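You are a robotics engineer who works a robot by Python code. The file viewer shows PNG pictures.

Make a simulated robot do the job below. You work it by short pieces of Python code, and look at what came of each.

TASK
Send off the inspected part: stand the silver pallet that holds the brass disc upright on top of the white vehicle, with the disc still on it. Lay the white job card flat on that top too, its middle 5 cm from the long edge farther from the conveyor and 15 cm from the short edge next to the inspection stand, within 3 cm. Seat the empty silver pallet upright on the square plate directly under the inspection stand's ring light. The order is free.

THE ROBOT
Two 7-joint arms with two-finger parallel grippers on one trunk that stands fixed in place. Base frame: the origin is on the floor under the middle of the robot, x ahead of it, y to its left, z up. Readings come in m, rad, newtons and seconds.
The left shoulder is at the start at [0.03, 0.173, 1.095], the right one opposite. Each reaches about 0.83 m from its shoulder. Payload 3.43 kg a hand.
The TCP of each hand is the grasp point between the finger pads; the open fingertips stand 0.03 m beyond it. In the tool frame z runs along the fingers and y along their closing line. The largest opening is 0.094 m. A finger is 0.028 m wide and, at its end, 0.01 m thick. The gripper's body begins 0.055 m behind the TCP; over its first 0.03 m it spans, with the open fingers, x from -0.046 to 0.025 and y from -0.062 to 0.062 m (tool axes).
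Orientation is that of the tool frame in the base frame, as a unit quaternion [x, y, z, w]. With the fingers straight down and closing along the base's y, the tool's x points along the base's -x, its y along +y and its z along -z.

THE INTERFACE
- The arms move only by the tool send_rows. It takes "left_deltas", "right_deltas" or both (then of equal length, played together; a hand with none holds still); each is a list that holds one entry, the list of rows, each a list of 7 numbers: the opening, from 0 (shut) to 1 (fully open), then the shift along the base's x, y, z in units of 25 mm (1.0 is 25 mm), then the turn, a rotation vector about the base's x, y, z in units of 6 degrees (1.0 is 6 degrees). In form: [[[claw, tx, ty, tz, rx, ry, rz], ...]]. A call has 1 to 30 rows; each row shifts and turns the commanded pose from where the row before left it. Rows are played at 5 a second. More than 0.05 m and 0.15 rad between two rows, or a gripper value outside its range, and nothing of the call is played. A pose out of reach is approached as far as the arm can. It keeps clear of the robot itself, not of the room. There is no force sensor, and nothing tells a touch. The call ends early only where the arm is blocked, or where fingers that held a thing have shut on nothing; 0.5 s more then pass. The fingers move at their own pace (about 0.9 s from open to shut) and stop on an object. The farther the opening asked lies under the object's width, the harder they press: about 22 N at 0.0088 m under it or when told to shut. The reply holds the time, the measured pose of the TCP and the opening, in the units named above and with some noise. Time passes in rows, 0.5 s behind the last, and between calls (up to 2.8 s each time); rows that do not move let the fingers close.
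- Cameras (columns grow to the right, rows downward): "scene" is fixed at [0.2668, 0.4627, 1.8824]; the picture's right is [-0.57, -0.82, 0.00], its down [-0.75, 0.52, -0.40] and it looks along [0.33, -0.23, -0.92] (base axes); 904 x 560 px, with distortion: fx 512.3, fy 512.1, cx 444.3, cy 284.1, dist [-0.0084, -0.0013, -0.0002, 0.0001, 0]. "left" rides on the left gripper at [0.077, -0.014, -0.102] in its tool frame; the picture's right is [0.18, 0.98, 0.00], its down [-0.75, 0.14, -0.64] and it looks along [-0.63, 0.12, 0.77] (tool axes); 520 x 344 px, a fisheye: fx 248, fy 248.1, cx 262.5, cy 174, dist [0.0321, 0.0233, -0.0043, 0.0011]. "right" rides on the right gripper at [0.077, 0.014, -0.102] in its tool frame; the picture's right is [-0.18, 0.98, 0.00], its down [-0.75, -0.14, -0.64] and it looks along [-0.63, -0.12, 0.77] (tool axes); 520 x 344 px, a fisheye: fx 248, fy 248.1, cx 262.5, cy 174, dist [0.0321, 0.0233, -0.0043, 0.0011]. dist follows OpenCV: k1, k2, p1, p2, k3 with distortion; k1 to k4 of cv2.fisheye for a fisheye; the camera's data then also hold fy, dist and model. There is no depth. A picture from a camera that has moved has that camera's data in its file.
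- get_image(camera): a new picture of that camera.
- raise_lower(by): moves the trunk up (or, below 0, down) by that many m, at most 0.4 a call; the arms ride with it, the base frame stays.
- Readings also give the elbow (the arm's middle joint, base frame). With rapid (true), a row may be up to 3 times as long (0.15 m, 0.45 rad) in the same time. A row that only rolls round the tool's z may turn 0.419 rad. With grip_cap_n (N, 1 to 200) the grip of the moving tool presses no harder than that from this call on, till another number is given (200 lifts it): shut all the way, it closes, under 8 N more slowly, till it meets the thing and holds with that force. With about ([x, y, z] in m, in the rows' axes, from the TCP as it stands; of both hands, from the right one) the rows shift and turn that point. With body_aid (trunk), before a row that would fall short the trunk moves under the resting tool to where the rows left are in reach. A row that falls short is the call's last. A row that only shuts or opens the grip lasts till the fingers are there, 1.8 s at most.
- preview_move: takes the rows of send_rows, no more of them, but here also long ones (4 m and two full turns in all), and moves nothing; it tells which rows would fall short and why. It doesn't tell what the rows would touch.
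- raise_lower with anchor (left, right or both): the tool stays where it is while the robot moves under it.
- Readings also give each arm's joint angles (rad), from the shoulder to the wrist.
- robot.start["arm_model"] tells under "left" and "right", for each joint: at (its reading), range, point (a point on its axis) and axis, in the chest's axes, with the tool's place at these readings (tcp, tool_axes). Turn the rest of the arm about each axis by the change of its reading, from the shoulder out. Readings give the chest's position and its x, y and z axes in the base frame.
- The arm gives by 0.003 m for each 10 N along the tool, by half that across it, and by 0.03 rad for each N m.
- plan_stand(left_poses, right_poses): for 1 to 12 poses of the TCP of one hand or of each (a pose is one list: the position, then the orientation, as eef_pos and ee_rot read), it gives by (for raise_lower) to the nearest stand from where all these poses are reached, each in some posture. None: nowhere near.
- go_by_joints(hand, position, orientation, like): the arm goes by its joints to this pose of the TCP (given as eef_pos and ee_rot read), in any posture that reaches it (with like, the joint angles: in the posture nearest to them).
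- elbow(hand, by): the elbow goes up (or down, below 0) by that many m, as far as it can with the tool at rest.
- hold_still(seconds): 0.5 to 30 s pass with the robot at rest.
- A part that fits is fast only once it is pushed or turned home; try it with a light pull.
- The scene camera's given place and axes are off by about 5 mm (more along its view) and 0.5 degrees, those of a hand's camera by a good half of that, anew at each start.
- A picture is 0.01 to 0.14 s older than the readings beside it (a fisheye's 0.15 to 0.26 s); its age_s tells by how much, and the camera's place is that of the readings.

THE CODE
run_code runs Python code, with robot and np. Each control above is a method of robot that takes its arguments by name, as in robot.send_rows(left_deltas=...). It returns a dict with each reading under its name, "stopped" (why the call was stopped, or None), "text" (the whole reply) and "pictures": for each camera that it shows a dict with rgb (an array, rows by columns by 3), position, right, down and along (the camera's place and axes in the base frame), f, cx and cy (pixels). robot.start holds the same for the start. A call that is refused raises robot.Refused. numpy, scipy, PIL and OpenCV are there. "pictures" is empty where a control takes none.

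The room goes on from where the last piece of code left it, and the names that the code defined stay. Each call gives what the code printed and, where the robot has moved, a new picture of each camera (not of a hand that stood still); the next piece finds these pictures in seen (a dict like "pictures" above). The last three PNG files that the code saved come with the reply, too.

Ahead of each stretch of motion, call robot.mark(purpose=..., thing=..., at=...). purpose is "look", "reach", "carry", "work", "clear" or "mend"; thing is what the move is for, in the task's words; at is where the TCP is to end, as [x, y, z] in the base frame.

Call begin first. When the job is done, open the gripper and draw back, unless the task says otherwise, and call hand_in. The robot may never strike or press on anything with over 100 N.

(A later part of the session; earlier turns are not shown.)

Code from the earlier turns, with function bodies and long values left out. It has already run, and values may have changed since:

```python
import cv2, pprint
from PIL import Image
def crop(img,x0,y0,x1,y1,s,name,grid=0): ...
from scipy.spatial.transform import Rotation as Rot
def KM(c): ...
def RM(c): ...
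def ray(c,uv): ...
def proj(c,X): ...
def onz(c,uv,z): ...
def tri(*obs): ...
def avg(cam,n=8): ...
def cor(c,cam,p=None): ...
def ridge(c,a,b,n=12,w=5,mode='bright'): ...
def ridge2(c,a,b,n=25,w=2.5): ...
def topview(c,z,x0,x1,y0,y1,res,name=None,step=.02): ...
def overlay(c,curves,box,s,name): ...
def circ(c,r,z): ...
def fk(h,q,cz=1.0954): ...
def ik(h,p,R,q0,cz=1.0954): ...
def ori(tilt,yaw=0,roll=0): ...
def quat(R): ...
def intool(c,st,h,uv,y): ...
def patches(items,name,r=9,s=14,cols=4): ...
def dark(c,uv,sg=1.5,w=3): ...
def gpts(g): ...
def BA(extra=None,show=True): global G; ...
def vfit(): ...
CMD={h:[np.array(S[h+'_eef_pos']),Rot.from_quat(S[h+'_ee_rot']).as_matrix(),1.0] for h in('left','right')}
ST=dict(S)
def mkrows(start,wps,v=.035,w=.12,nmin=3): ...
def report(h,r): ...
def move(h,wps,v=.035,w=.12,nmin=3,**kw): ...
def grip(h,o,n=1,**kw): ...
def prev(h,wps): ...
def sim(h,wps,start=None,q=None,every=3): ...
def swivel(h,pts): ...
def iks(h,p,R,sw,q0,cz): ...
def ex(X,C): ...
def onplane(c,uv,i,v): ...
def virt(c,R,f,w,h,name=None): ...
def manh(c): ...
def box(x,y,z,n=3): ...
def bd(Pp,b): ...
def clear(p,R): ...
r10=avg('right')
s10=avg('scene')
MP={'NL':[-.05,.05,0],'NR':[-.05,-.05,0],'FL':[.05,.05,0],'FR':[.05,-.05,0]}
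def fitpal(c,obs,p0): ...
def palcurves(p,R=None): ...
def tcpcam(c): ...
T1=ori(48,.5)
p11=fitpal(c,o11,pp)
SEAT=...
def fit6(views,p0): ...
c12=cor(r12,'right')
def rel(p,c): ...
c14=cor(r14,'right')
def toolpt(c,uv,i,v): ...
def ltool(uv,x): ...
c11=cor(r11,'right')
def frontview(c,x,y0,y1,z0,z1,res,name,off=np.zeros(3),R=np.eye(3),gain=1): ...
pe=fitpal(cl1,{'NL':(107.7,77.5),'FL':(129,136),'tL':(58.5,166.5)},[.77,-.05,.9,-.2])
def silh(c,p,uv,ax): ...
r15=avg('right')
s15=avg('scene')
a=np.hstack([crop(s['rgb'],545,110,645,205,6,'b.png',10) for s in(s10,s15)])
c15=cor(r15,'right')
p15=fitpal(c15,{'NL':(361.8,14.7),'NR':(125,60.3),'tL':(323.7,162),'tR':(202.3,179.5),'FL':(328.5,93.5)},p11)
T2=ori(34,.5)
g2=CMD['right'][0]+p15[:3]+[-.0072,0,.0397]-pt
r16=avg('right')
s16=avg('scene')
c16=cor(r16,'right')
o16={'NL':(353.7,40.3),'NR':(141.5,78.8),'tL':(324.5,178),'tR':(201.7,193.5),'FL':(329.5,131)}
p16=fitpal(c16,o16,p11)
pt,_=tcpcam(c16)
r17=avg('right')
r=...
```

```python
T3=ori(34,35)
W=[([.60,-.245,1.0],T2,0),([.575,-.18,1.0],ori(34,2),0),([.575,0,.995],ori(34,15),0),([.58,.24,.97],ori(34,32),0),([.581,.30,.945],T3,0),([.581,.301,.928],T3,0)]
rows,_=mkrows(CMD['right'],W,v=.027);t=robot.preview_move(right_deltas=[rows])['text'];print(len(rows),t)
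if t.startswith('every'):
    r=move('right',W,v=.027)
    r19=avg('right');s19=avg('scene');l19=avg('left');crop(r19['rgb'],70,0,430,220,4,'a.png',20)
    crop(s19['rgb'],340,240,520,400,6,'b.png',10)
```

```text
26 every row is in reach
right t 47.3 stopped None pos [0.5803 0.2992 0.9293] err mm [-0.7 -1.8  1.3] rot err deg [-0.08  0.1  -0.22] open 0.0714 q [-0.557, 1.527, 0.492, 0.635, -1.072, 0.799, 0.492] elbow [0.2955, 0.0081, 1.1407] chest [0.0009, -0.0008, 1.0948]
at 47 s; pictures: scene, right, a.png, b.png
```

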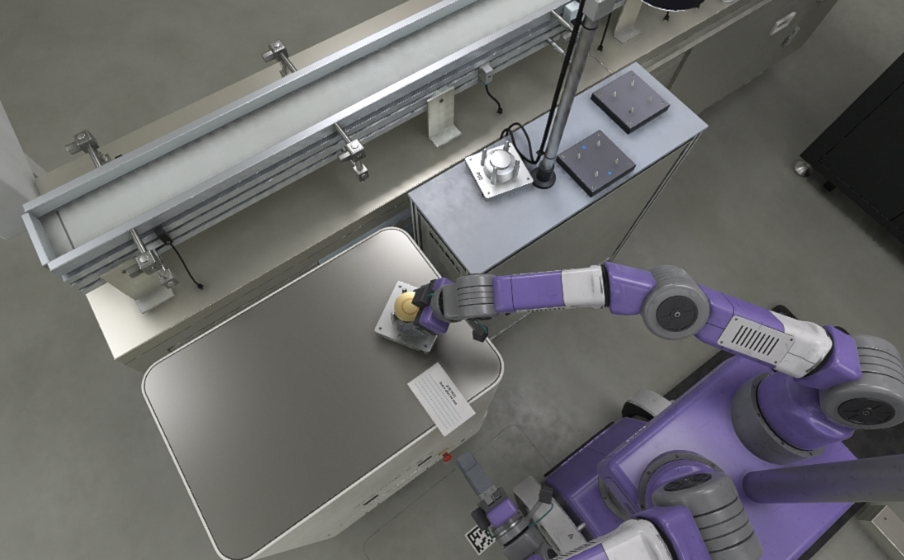

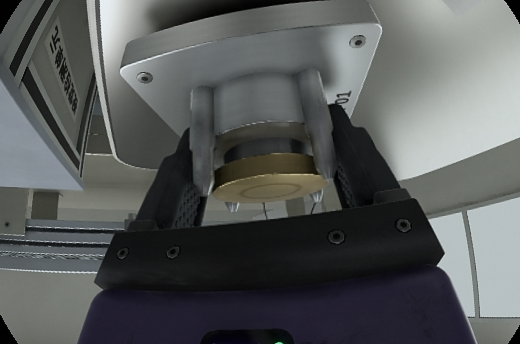

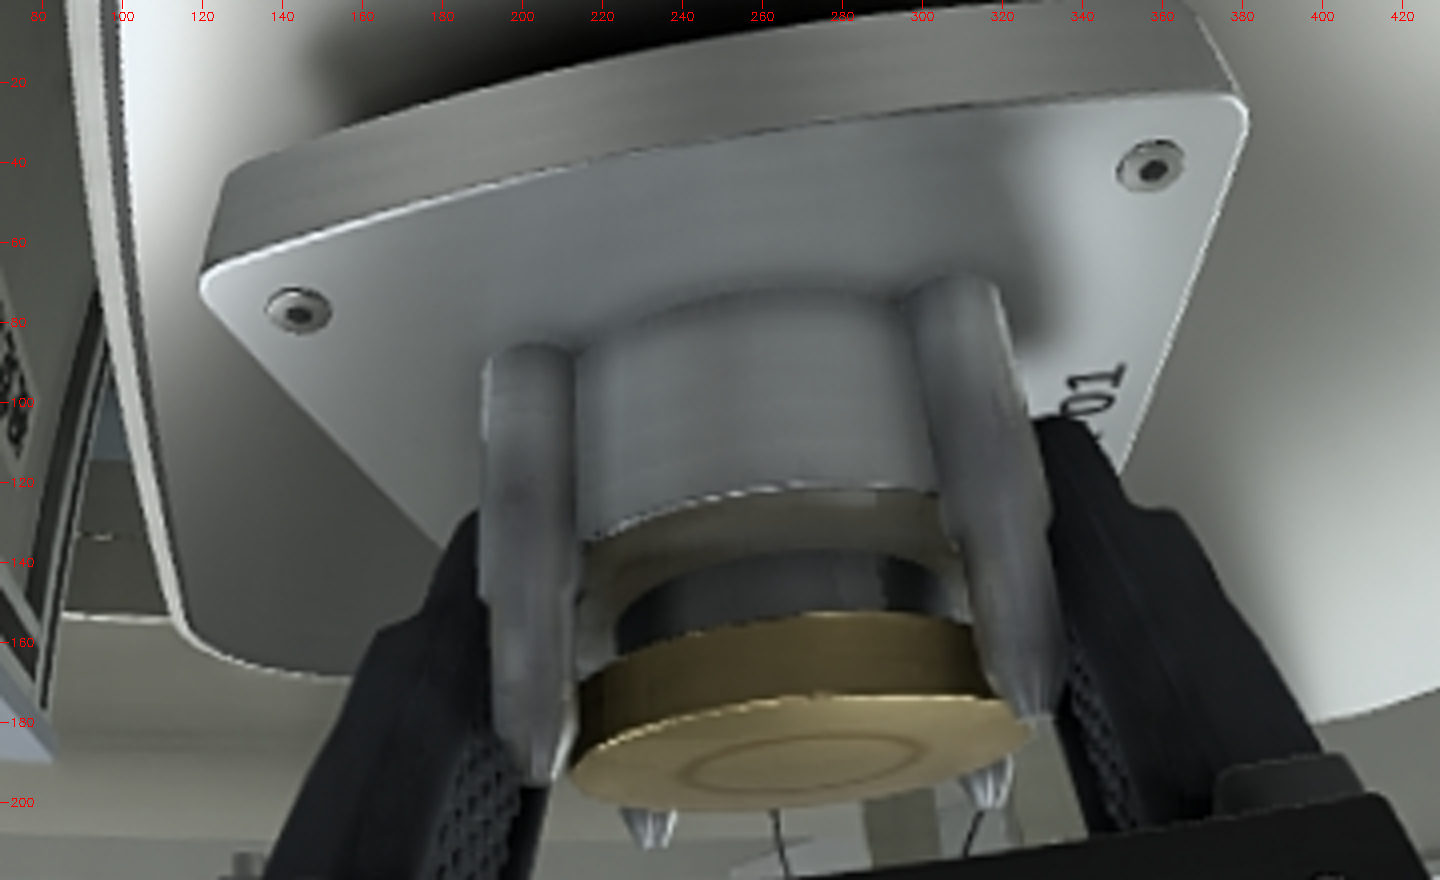

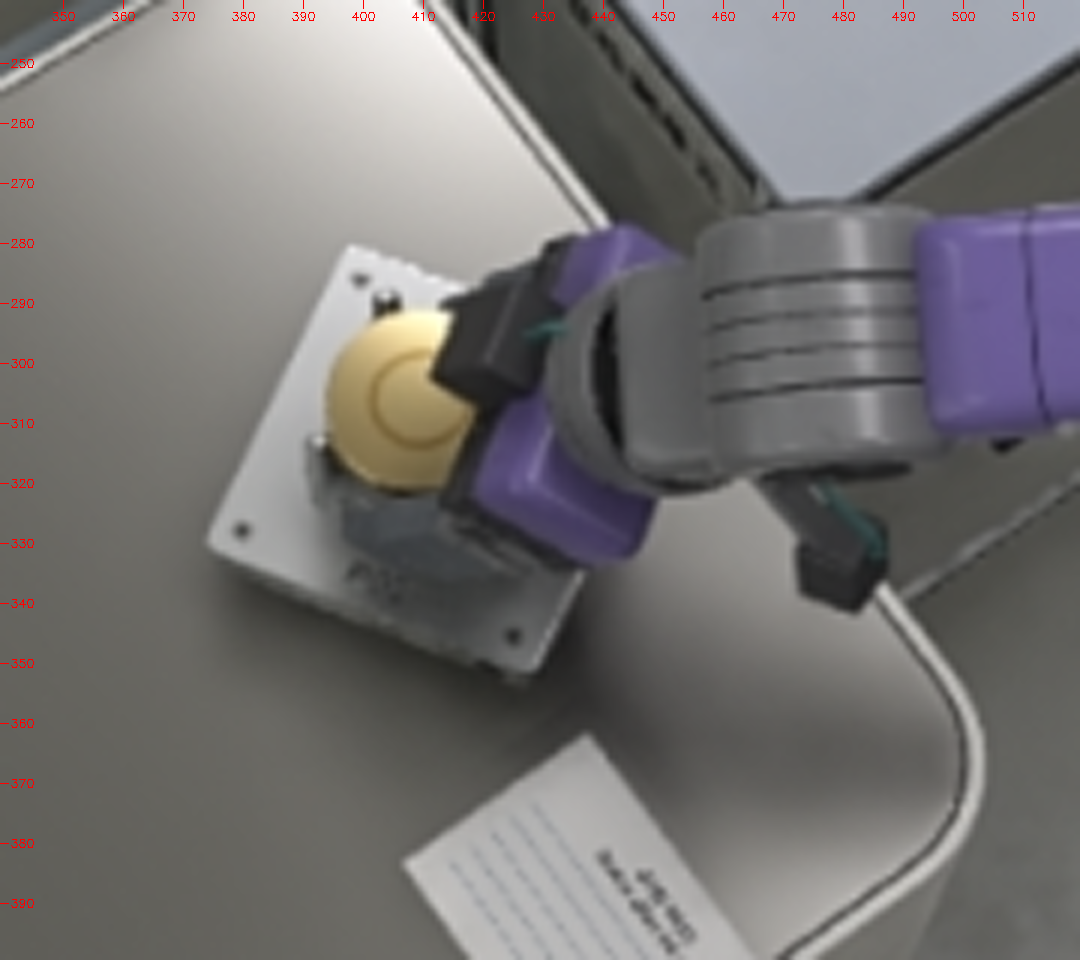

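```python
c19=cor(r19,'right');sc=cor(s19,'scene')
o19={'NL':(357,41),'NR':(144,77),'tL':(328.3,179),'tR':(204.5,193.3)}
p19=fitpal(c19,o19,[.59,.3,.89,.6]);print(tri((c19,(357,41)),(sc,(424.9,345.4))))
ps=[onz(sc,u,.89) for u in[(424.9,345.4),(379.7,327.8),(399.3,286)]];print(ps,(ps[0]+ps[2])/2)
for z in(.855,.858,.861): print(z,[onz(c19,u,z)[:2] for u in[(99.5,5),(102.5,60),(109,110)]],onz(sc,(430,263.3),z)[:2])
print(manh(c19))
crop(l19['rgb'],200,0,340,80,8,'a.png',10)
crop(s19['rgb'],455,100,645,205,7,'b.png',10)
```

```text
pallet [0.5882 0.3058 0.8907] yaw 33.79 res [ 0.2  0.2  0.7  0.2  0.3 -0.8 -1.1  0.5]
(array([0.5206, 0.3242, 0.8858]), [0.0009, 0.0009])
[array([0.5186, 0.3251, 0.89  ]), array([0.602 , 0.3801, 0.89  ]), array([0.6572, 0.2969, 0.89  ])] [0.5879 0.311  0.89  ]
0.855 [array([0.5631, 0.2058]), array([0.6064, 0.2054]), array([0.669 , 0.2055])] [0.6787 0.2048]
0.858 [array([0.5608, 0.2067]), array([0.6029, 0.2064]), array([0.6639, 0.2065])] [0.6774 0.2055]
0.861 [array([0.5585, 0.2076]), array([0.5994, 0.2073]), array([0.6589, 0.2074])] [0.6762 0.2063]
(array([ 0.09,  0.03, -0.17]), array([11,  2,  7]), np.float64(0.22))
at 47 s; pictures: a.png, b.png
```

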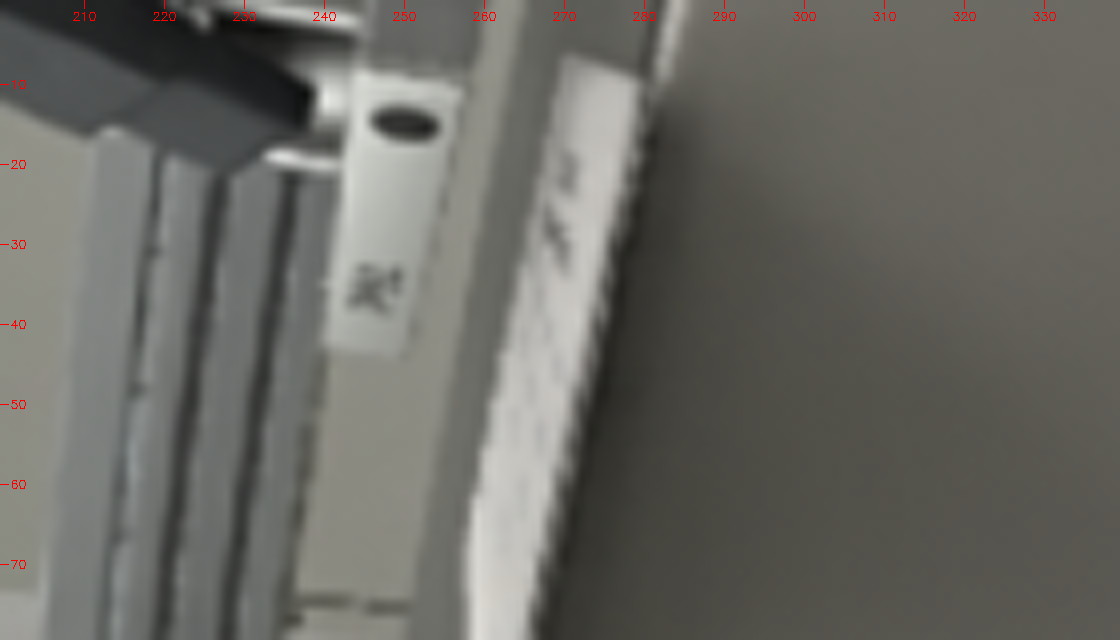

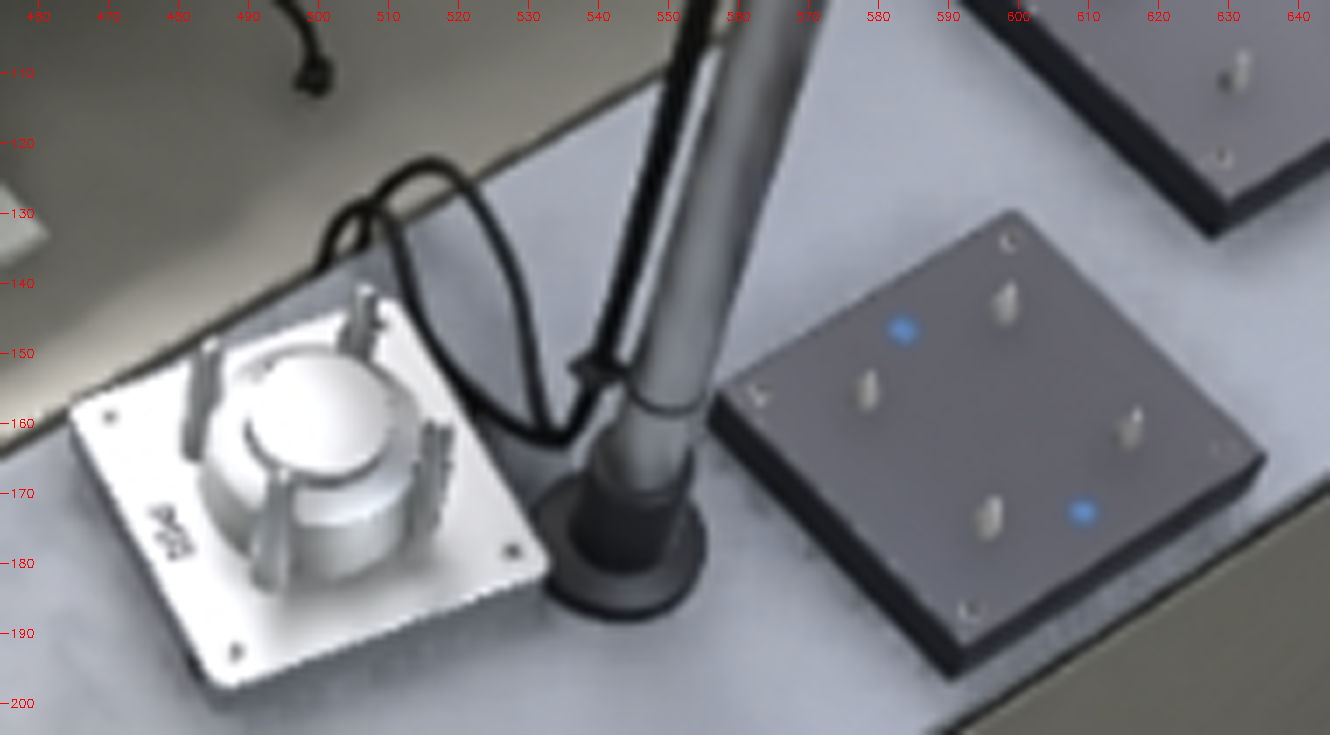

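```python
r=move('right',[([.581,.302,.9115],T3,0)],v=.006)
l20=avg('left');r20=avg('right');crop(l20['rgb'],200,0,340,80,8,'a.png',10);crop(r20['rgb'],70,0,430,220,3,'b.png',20)
```

```text
right t 48.5 stopped None pos [0.5803 0.301  0.9139] err mm [-0.7 -1.   2.4] rot err deg [-0.08  0.1  -0.22] open 0.0714 q [-0.555, 1.557, 0.483, 0.618, -1.072, 0.778, 0.494] elbow [0.2971, 0.0085, 1.1319] chest [0.0006, -0.001, 1.0948]
at 49 s; pictures: scene, right, a.png, b.png
```

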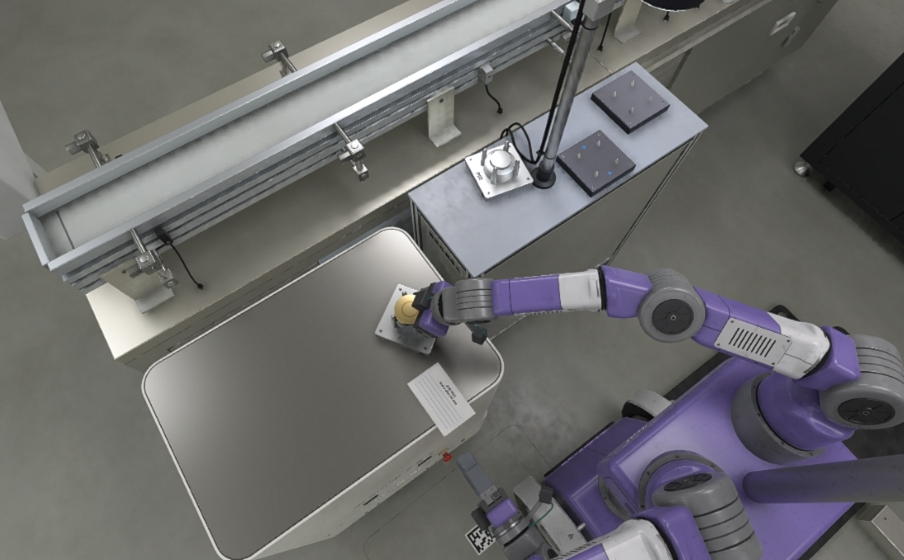

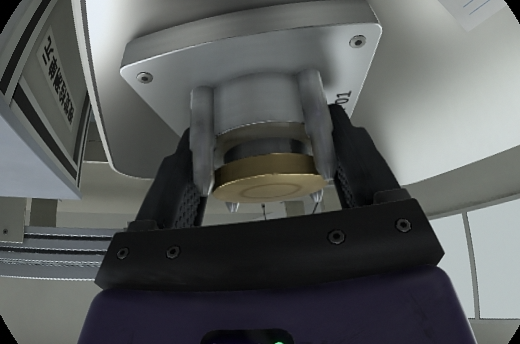

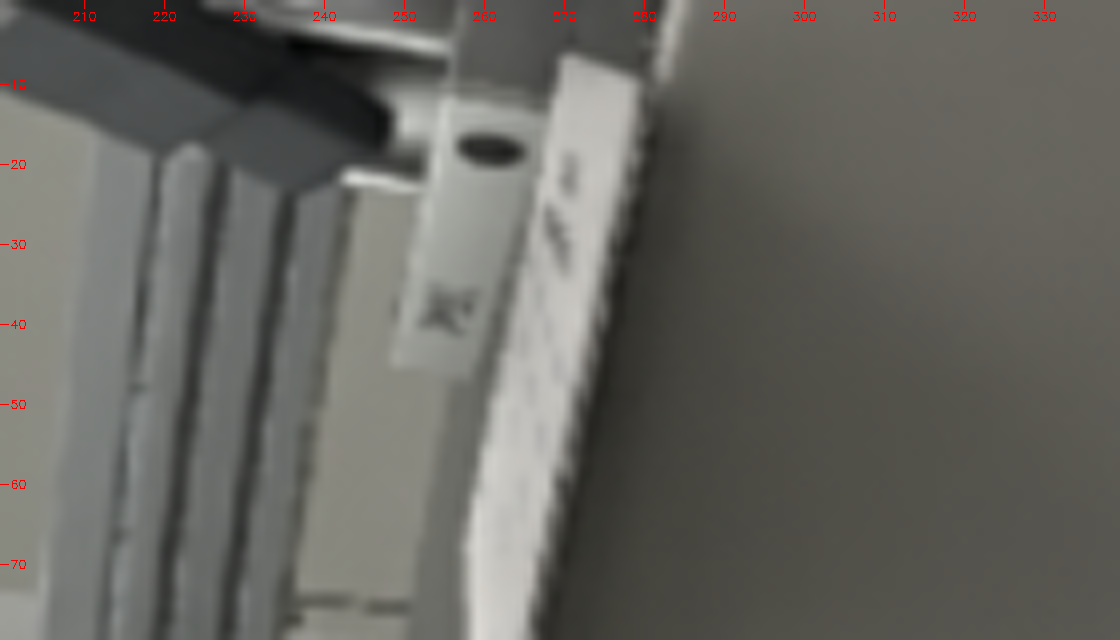

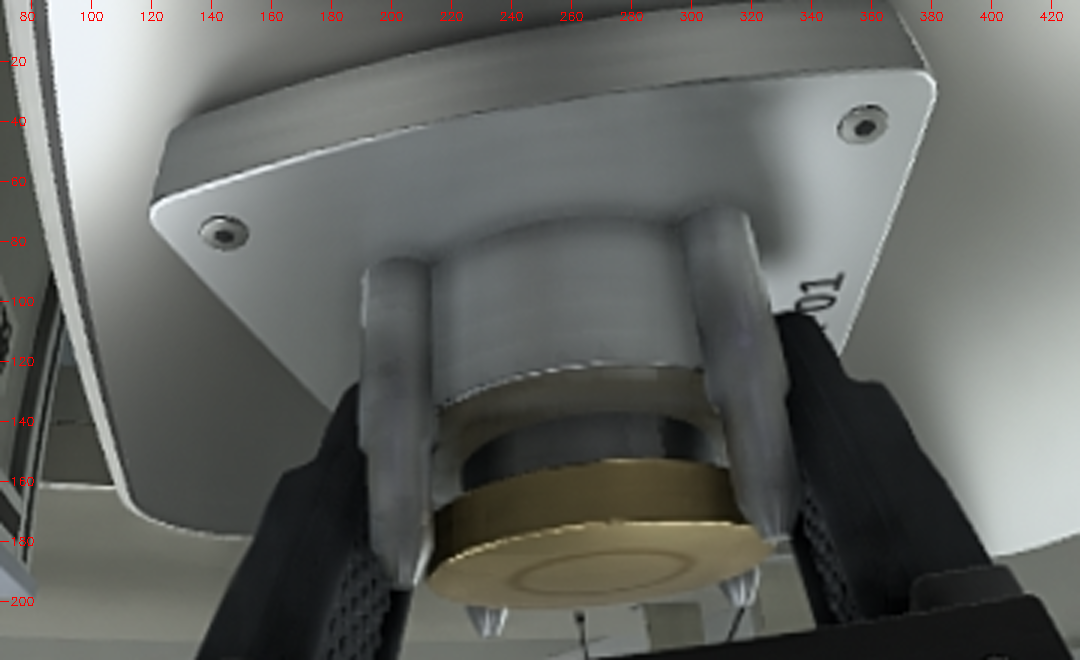

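```python
robot.mark(purpose='clear',thing='silver pallet that holds the brass disc',at=[.556,.283,.985])
r=grip('right',.95)
r=move('right',[([.556,.283,.985],T3,.95)],v=.03)
T4=ori(44,-11.7);dirp=np.array([np.cos(np.radians(-11.7)),np.sin(np.radians(-11.7)),0]);latp=np.array([-dirp[1],dirp[0],0])
g3=pe[:3]-.0108*dirp+[0,0,.0423];pre=g3-.075*T4[:,2]+.008*latp;print(g3,pre)
W=[([.61,.10,1.0],ori(40,6),.93),(pre,T4,.92)]
r=prev('right',W+[(g3,T4,.92)])
robot.mark(purpose='reach',thing='empty silver pallet',at=g3.tolist())
r=move('right',W)
r21=avg('right');s21=avg('scene');crop(r21['rgb'],50,0,410,220,4,'a.png',20)
crop(s21['rgb'],340,240,520,400,6,'b.png',10)
```

```text
right t 49.9 stopped None pos [0.5803 0.302  0.9096] err mm [-0.7  0.  -1.9] rot err deg [-0.    0.09 -0.05] open 0.0896 q [-0.557, 1.564, 0.48, 0.613, -1.072, 0.775, 0.492] elbow [0.2947, 0.0102, 1.1325] chest [0.0011, 0.0003, 1.0948]
right t 51.3 stopped None pos [0.5557 0.2831 0.984 ] err mm [-0.3  0.1 -1. ] rot err deg [ 0.1  -0.1  -0.17] open 0.0896 q [-0.518, 1.307, 0.504, 0.939, -1.131, 0.805, 0.644] elbow [0.3018, -0.0307, 1.2051] chest [0.001, 0.0003, 1.0949]
[ 0.7606 -0.0495  0.9427] [ 0.7112 -0.0311  0.9967]
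every row is in reach
right t 55.0 stopped None pos [ 0.7096 -0.0305  0.9993] err mm [-1.6  0.6  2.6] rot err deg [0.37 0.06 0.09] open 0.0865 q [-0.26, 1.08, 0.12, 1.068, -1.281, 0.721, 1.26] elbow [0.3195, -0.1402, 1.2355] chest [0.0011, 0.0003, 1.0951]
at 55 s; pictures: scene, right, a.png, b.png
```

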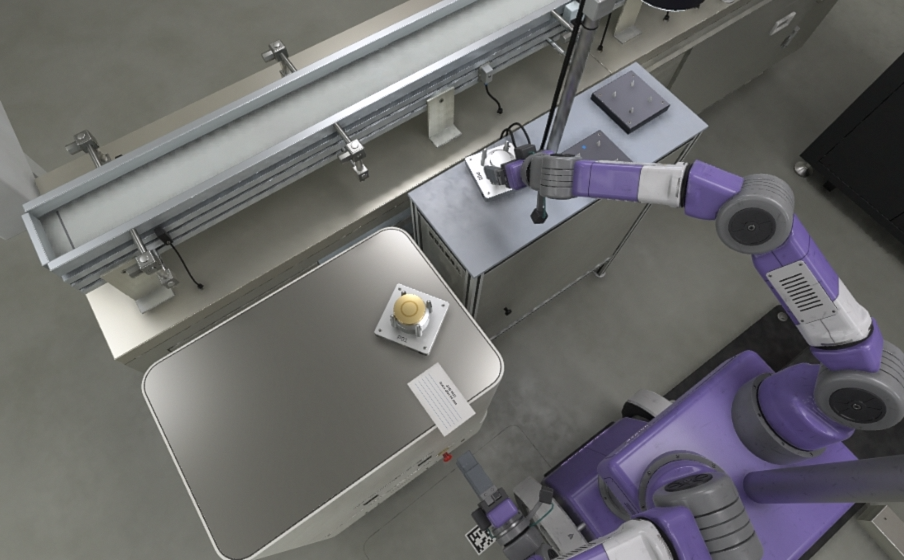

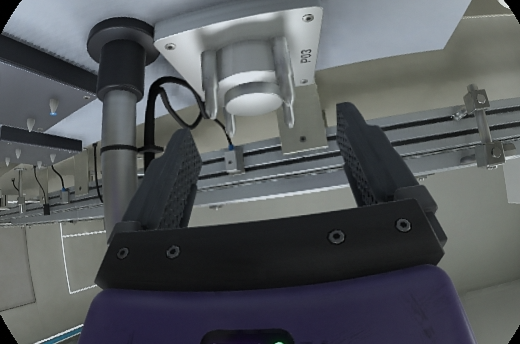

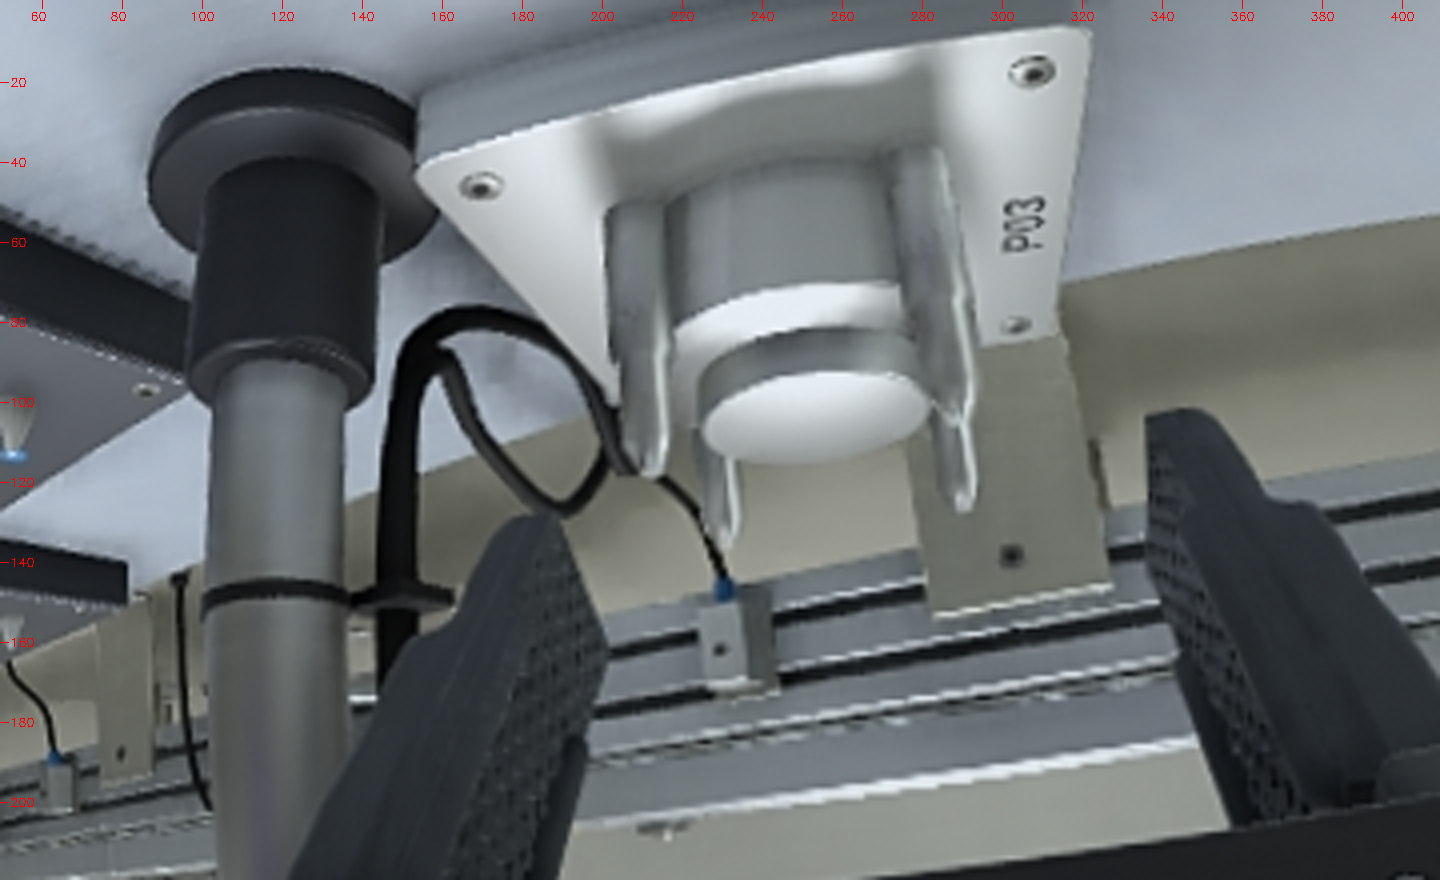

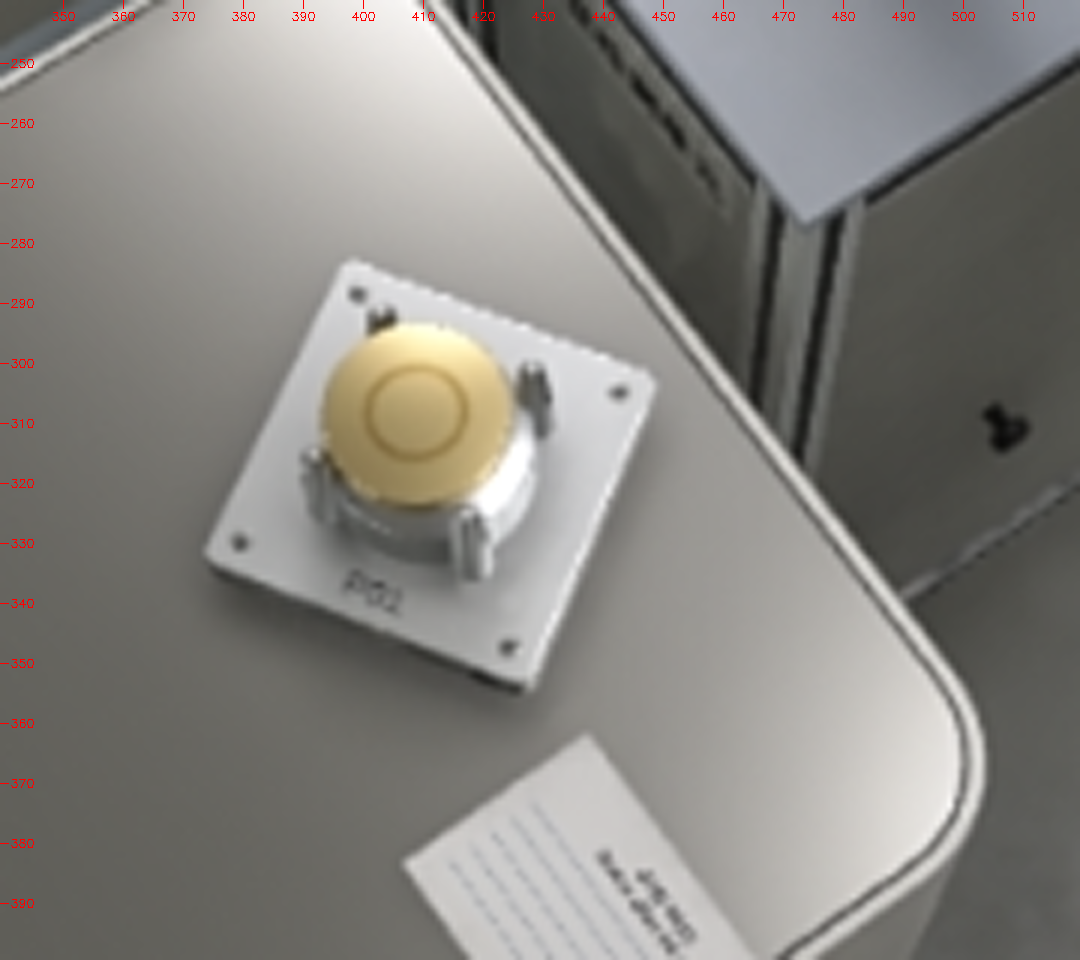

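```python
c21=cor(r21,'right');sc=cor(s19,'scene');c10=cor(r10,'right')
p21=fitpal(c21,{'NL':(307.3,17.4),'NR':(169.7,45.9),'FL':(303.3,80.6),'tR':(211.5,118),'tL':(288.7,105.3)},pe);pt,_=tcpcam(c21);print(pt,manh(c21))
Rp=Rot.from_euler('z',p21[3]).as_matrix()
def inp(x): return (Rp.T@(x-p21[:3])).round(4)
for n,a,b in[('pole',(118.5,149),(549.5,153.5)),('tie end',(163,149.5),(535.5,152)),('tie',(149,150),(541,152)),('loop low',(162,80),(530,161.5)),('loop mid',(185,83),(518,154)),('loop mid2',(196,94),(513.5,143.5)),('loop top',(206,116.5),(507,129))]:
    x,e=tri((c21,a),(sc,b));print(n,x,e,'in pallet',inp(x))
x,e=tri((c21,(118.5,149)),(sc,(549.5,153.5)));print('pole radius',silh(c21,np.r_[x,0],(136.5,149),[0,0]))
print('finger outer',[toolpt(c11,u,0,.0145) for u in[(384,124.5),(427,183),(444,203)]],'body',toolpt(c11,(443,258),0,.025))
```

```text
pallet [ 0.7696 -0.0527  0.9004] yaw -11.63 res [-0.1  0.2 -0.3  0.2  0.3  0.9 -0.1 -0.2  0.3 -0.7]
[ 0.7112 -0.0316  0.9991] (array([-0.09, -0.62, -0.66]), array([ 6, 10, 11]), np.float64(0.82))
pole [ 0.7021 -0.1312  0.9717] [0.0011, 0.0011] in pallet [-0.0503 -0.0905  0.0714]
tie end [ 0.7218 -0.1067  0.9742] [0.0007, 0.0007] in pallet [-0.0359 -0.0625  0.0738]
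tie [ 0.7158 -0.1161  0.9737] [0.0003, 0.0003] in pallet [-0.04   -0.0729  0.0734]
loop low [ 0.7444 -0.1251  0.9019] [0.0014, 0.0014] in pallet [-0.0101 -0.076   0.0015]
loop mid [ 0.7853 -0.1264  0.8863] [0.0031, 0.0031] in pallet [ 0.0302 -0.0689 -0.014 ]
loop mid2 [ 0.8173 -0.1355  0.885 ] [0.0012, 0.0012] in pallet [ 0.0634 -0.0714 -0.0154]
loop top [ 0.8509 -0.1412  0.9014] [0.003, 0.003] in pallet [ 0.0974 -0.0703  0.0011]
pole radius (0.0118, 0.0005)
finger outer [array([ 0.0145,  0.0632, -0.0001]), array([ 0.0145,  0.0635, -0.0437]), array([ 0.0145,  0.065 , -0.0544])] body [ 0.025   0.0473 -0.0788]
at 55 s; pictures: none, as the robot has not moved
```

```python
g3=CMD['right'][0]+p21[:3]-.0108*dirp+.001*latp+[0,0,.0423]-pt;print(g3)
r=move('right',[(g3-.035*T4[:,2]+.002*latp,T4,.87),(g3,T4,.87)],v=.015)
r22=avg('right');s22=avg('scene');crop(r22['rgb'],50,0,430,230,4,'a.png',20)
crop(s22['rgb'],450,120,580,230,8,'b.png',10)
```

```text
[ 0.7593 -0.0491  0.9403]
right t 56.9 stopped None pos [ 0.7579 -0.0483  0.9387] err mm [-1.4  0.8 -1.6] rot err deg [0.14 0.3  0.1 ] open 0.0823 q [-0.183, 1.351, 0.169, 0.67, -1.206, 0.717, 1.03] elbow [0.3493, -0.1256, 1.1493] chest [0.0012, 0.0003, 1.0951]
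at 57 s; pictures: scene, right, a.png, b.png
```

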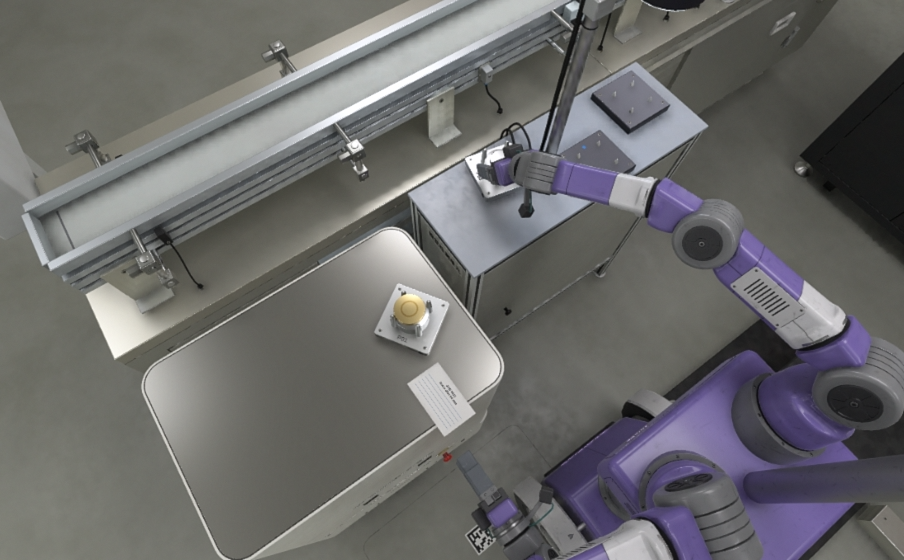

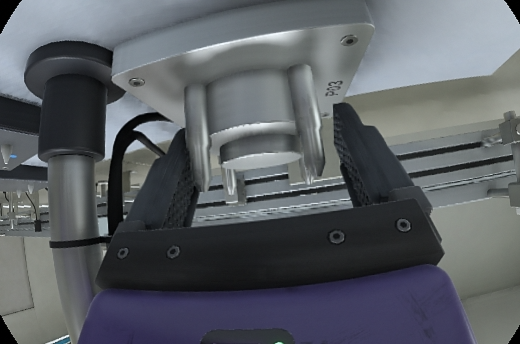

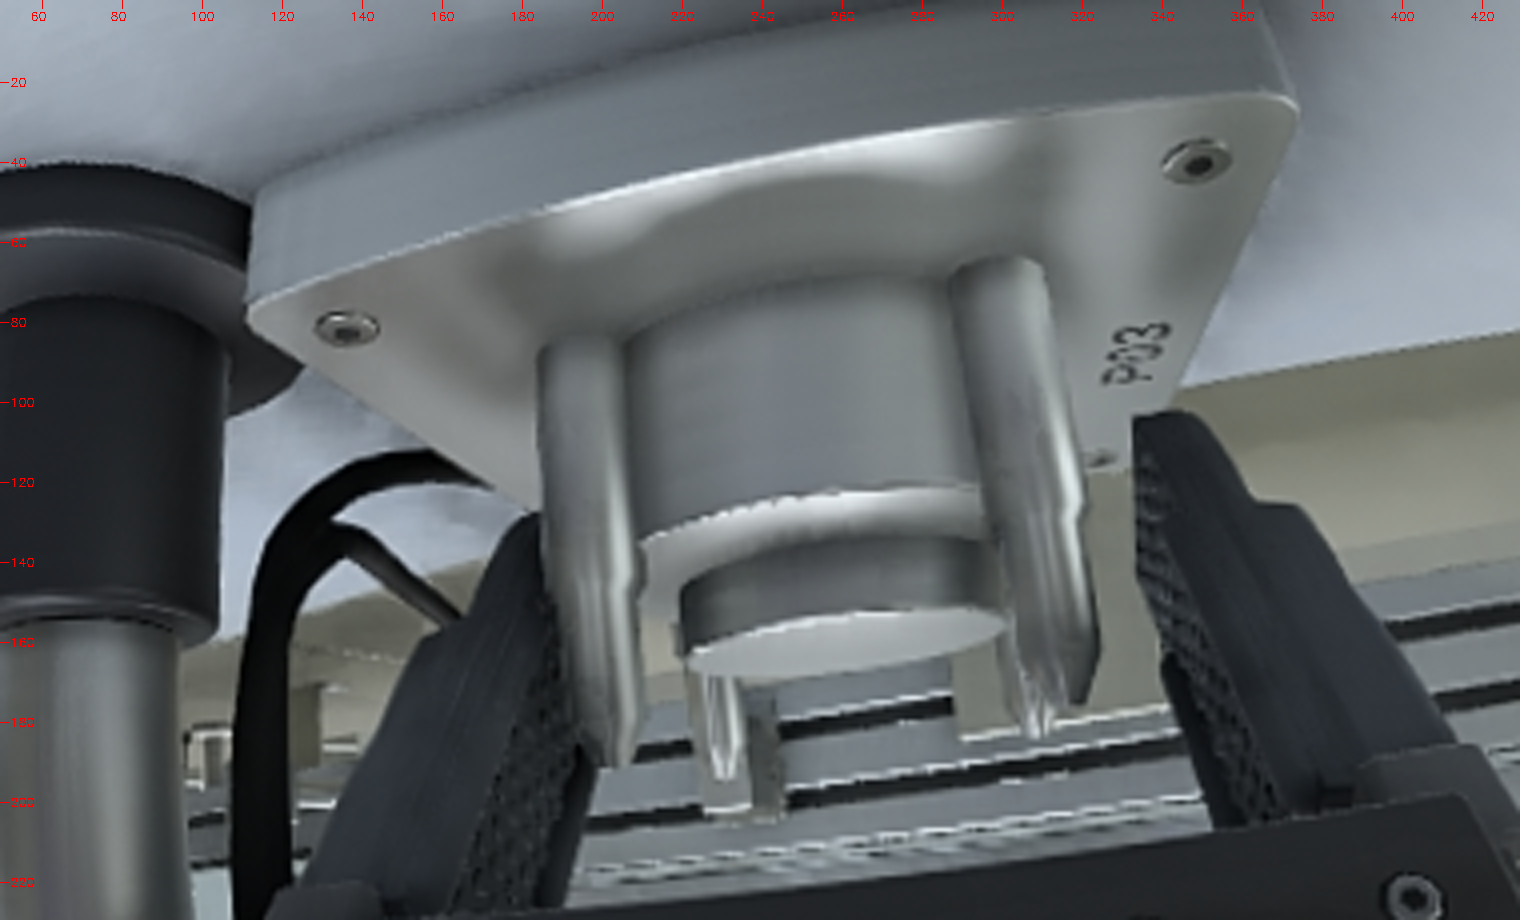

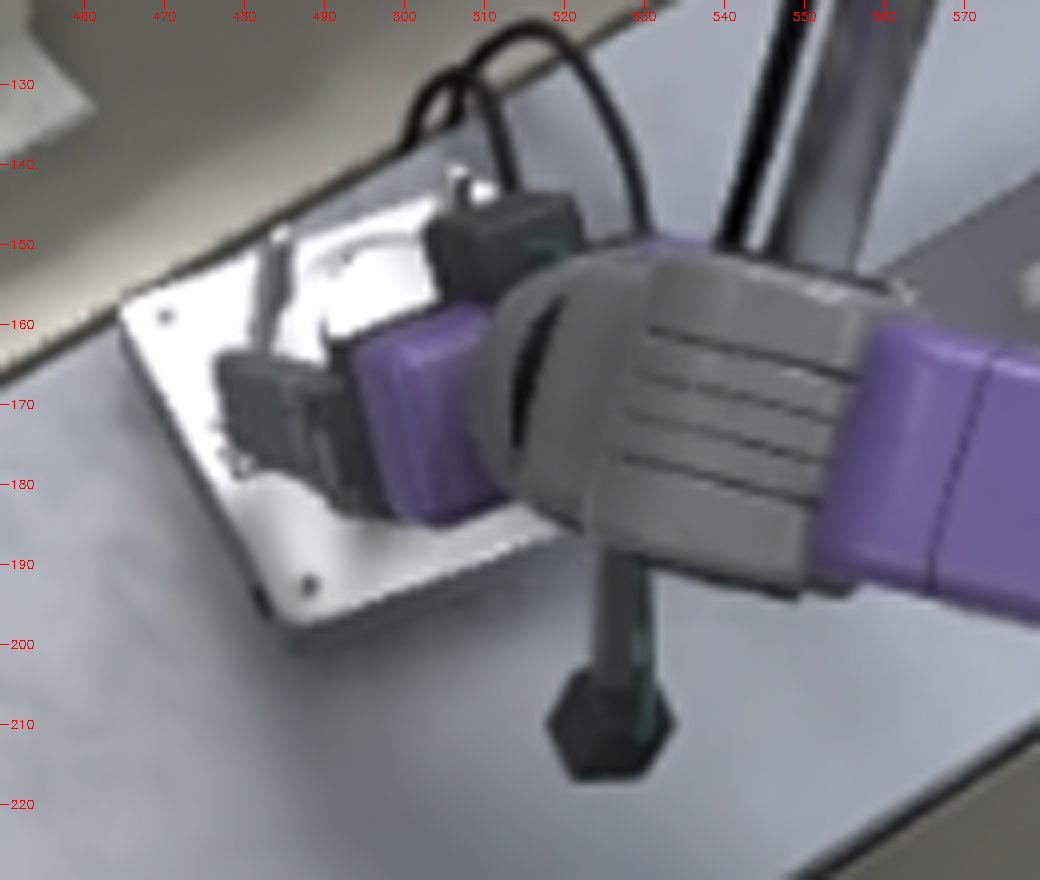

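```python
c22=cor(r22,'right')
p22=fitpal(c22,{'NL':(348.5,39.7),'NR':(136.2,81.2),'FL':(324.5,113.7),'tR':(204.7,191),'tL':(318.5,175.3)},pe)
def padinfo(c,p):
    pt,Rt=tcpcam(c);Rp=Rot.from_euler('z',p[3]).as_matrix();f=lambda v:Rp.T@(pt+Rt@np.array(v)-p[:3])
    a,b,u=f([.014,0,.03]),f([.014,0,-.03]),f([-.014,0,.03]);d=b-a
    print('tcp',f([0,0,0]),'low corner',a,'upper corner',u,'x at z=.032: %.4f'%(a+d*(.032-a[2])/d[2])[0],'z at post: %.4f'%(a+d*(-.0278-a[0])/d[0])[2],'yaw diff',np.degrees((Rp.T@Rt)[0,1]).round(2))
padinfo(c11,p11);padinfo(c16,p16);padinfo(c22,p22)
```

```text
pallet [ 0.7745 -0.0539  0.8972] yaw -11.52 res [ 0.9 -0.   1.4 -0.1  0.6  0.5 -1.9 -0.3 -0.7  0.1]
tcp [-0.0113  0.0007  0.0344] low corner [0.0015 0.0007 0.0039] upper corner [0.0203 0.0007 0.0246] x at z=.032: -0.0294 z at post: 0.0305 yaw diff -0.04
tcp [-0.0091  0.0006  0.0387] low corner [-0.0039  0.0005  0.006 ] upper corner [0.0193 0.0008 0.0217] x at z=.032: -0.0215 z at post: 0.0414 yaw diff -0.51
tcp [-0.0149  0.0024  0.044 ] low corner [-0.0043  0.0024  0.0126] upper corner [0.0159 0.0024 0.032 ] x at z=.032: -0.0228 z at post: 0.0372 yaw diff 0.12
at 57 s; pictures: none, as the robot has not moved
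```

```python
MP['tFL']=[.0278,.0278,.0547];MP['tFR']=[.0278,-.0278,.0547]
o22={'NL':(348.5,39.7),'NR':(136.2,81.2),'FL':(324.5,113.7),'tR':(204.7,191),'tL':(318.5,175.3),'tFL':(308.5,183.5),'tFR':(230.7,194)}
o21={'NL':(307.3,17.4),'NR':(169.7,45.9),'FL':(303.3,80.6),'tR':(211.5,118),'tL':(288.7,105.3),'tFL':(290,126.5),'tFR':(231,136)}
o16b=dict(o16,tFL=(314.5,199.5),tFR=(231,209.5))
for c,o,p in((c22,o22,p22),(c21,o21,p21),(c16,o16b,p16)):
    q=fit6([(c,o)],p);M=np.linalg.inv(rel(q,c));print('tcp in pallet',M[:3,3],'corner',(M@[.014,0,.03,1])[:3],manh(c))
patches([(r22,u) for u in o22.values()],'a.png')
```

```text
pallet [ 0.7743 -0.0544  0.8972] rot [ -0.55   0.19 -12.2 ] res [ 0.6  0.   0.7  0.4 -0.9  0.2 -1.4  0.3 -0.1 -0.3  1.2 -0.6  0.  -0.1]
tcp in pallet [-0.015   0.0024  0.044 ] corner [-0.0043  0.0027  0.0126] (array([ 0.28, -0.57,  0.27]), array([2, 6, 3]), np.float64(0.47))
pallet [ 0.7696 -0.0526  0.8998] rot [  0.25   0.8  -11.55] res [ 0.   0.4 -0.3  0.2  0.3 -0.1  0.  -0.2  0.2 -0.4  0.2  0.2 -0.4 -0.1]
tcp in pallet [-0.0629  0.0092  0.0983] corner [-0.0518  0.0091  0.0671] (array([-0.09, -0.62, -0.66]), array([ 6, 10, 11]), np.float64(0.82))
pallet [ 0.6605 -0.2561  0.9204] rot [-0.17  0.68 -0.05] res [-0.2  0.2  0.2 -0.2  0.4  0.1 -0.8  0.6 -0.3  0.8  0.5 -0.9  0.3 -0.5]
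tcp in pallet [-0.0092  0.0007  0.0388] corner [-0.0036  0.0008  0.0061] (array([ 0.43, -0.67, -0.72]), array([ 5, 21,  2]), np.float64(0.5))
at 57 s; pictures: a.png
```

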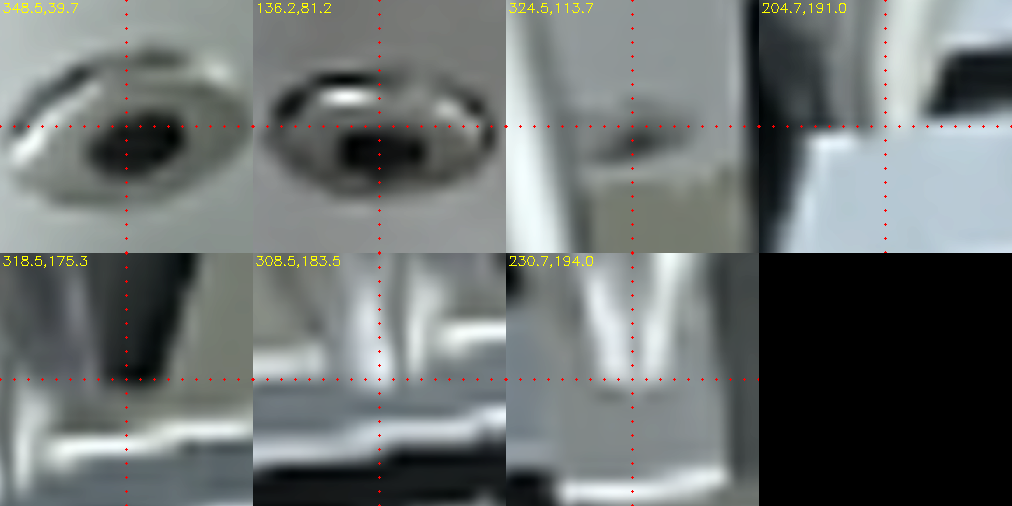

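```python
g3=CMD['right'][0]+.0035*dirp-.001*latp+[0,0,-.001]
r=move('right',[(g3,T4,.85)],nmin=2)
r=grip('right',0)
r23=avg('right');crop(r23['rgb'],50,0,430,230,4,'a.png',20)
def track(a,b,obs,w=7,sr=22):
    A=cv2.cvtColor(a['rgb'],cv2.COLOR_RGB2GRAY).astype(np.float32);B=cv2.cvtColor(b['rgb'],cv2.COLOR_RGB2GRAY).astype(np.float32);out={}
    for k,uv in obs.items():
        t=cv2.resize(cv2.getRectSubPix(A,(2*w+1,2*w+1),tuple(map(float,uv))),None,fx=4,fy=4,interpolation=cv2.INTER_CUBIC);s=cv2.resize(cv2.getRectSubPix(B,(2*(w+sr)+1,)*2,tuple(map(float,uv))),None,fx=4,fy=4,interpolation=cv2.INTER_CUBIC)
        m=cv2.matchTemplate(s,t,cv2.TM_CCOEFF_NORMED);_,v,_,l=cv2.minMaxLoc(m)
        if v>.8: out[k]=(uv[0]+l[0]/4-sr,uv[1]+l[1]/4-sr)
    return out
print(track(r22,r23,o22))
```

```text
right t 57.9 stopped None pos [ 0.7602 -0.0488  0.9391] err mm [-2.4  2.  -0.2] rot err deg [0.14 0.3  0.1 ] open 0.0796 q [-0.18, 1.375, 0.183, 0.62, -1.192, 0.728, 0.99] elbow [0.3489, -0.1245, 1.1446] chest [0.0012, 0.0003, 1.0951]
right t 59.0 stopped None pos [ 0.7604 -0.0504  0.9401] err mm [-2.2  0.4  0.8] rot err deg [-0.11 -0.04  0.02] open 0.0713 q [-0.182, 1.372, 0.175, 0.628, -1.199, 0.724, 1.004] elbow [0.3456, -0.1219, 1.1444] chest [0.0011, 0.0, 1.0951]
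{'NL': (361.5, 35.95), 'NR': (132.7, 79.2), 'tFL': (299.0, 186.0)}
at 59 s; pictures: scene, right, a.png
```

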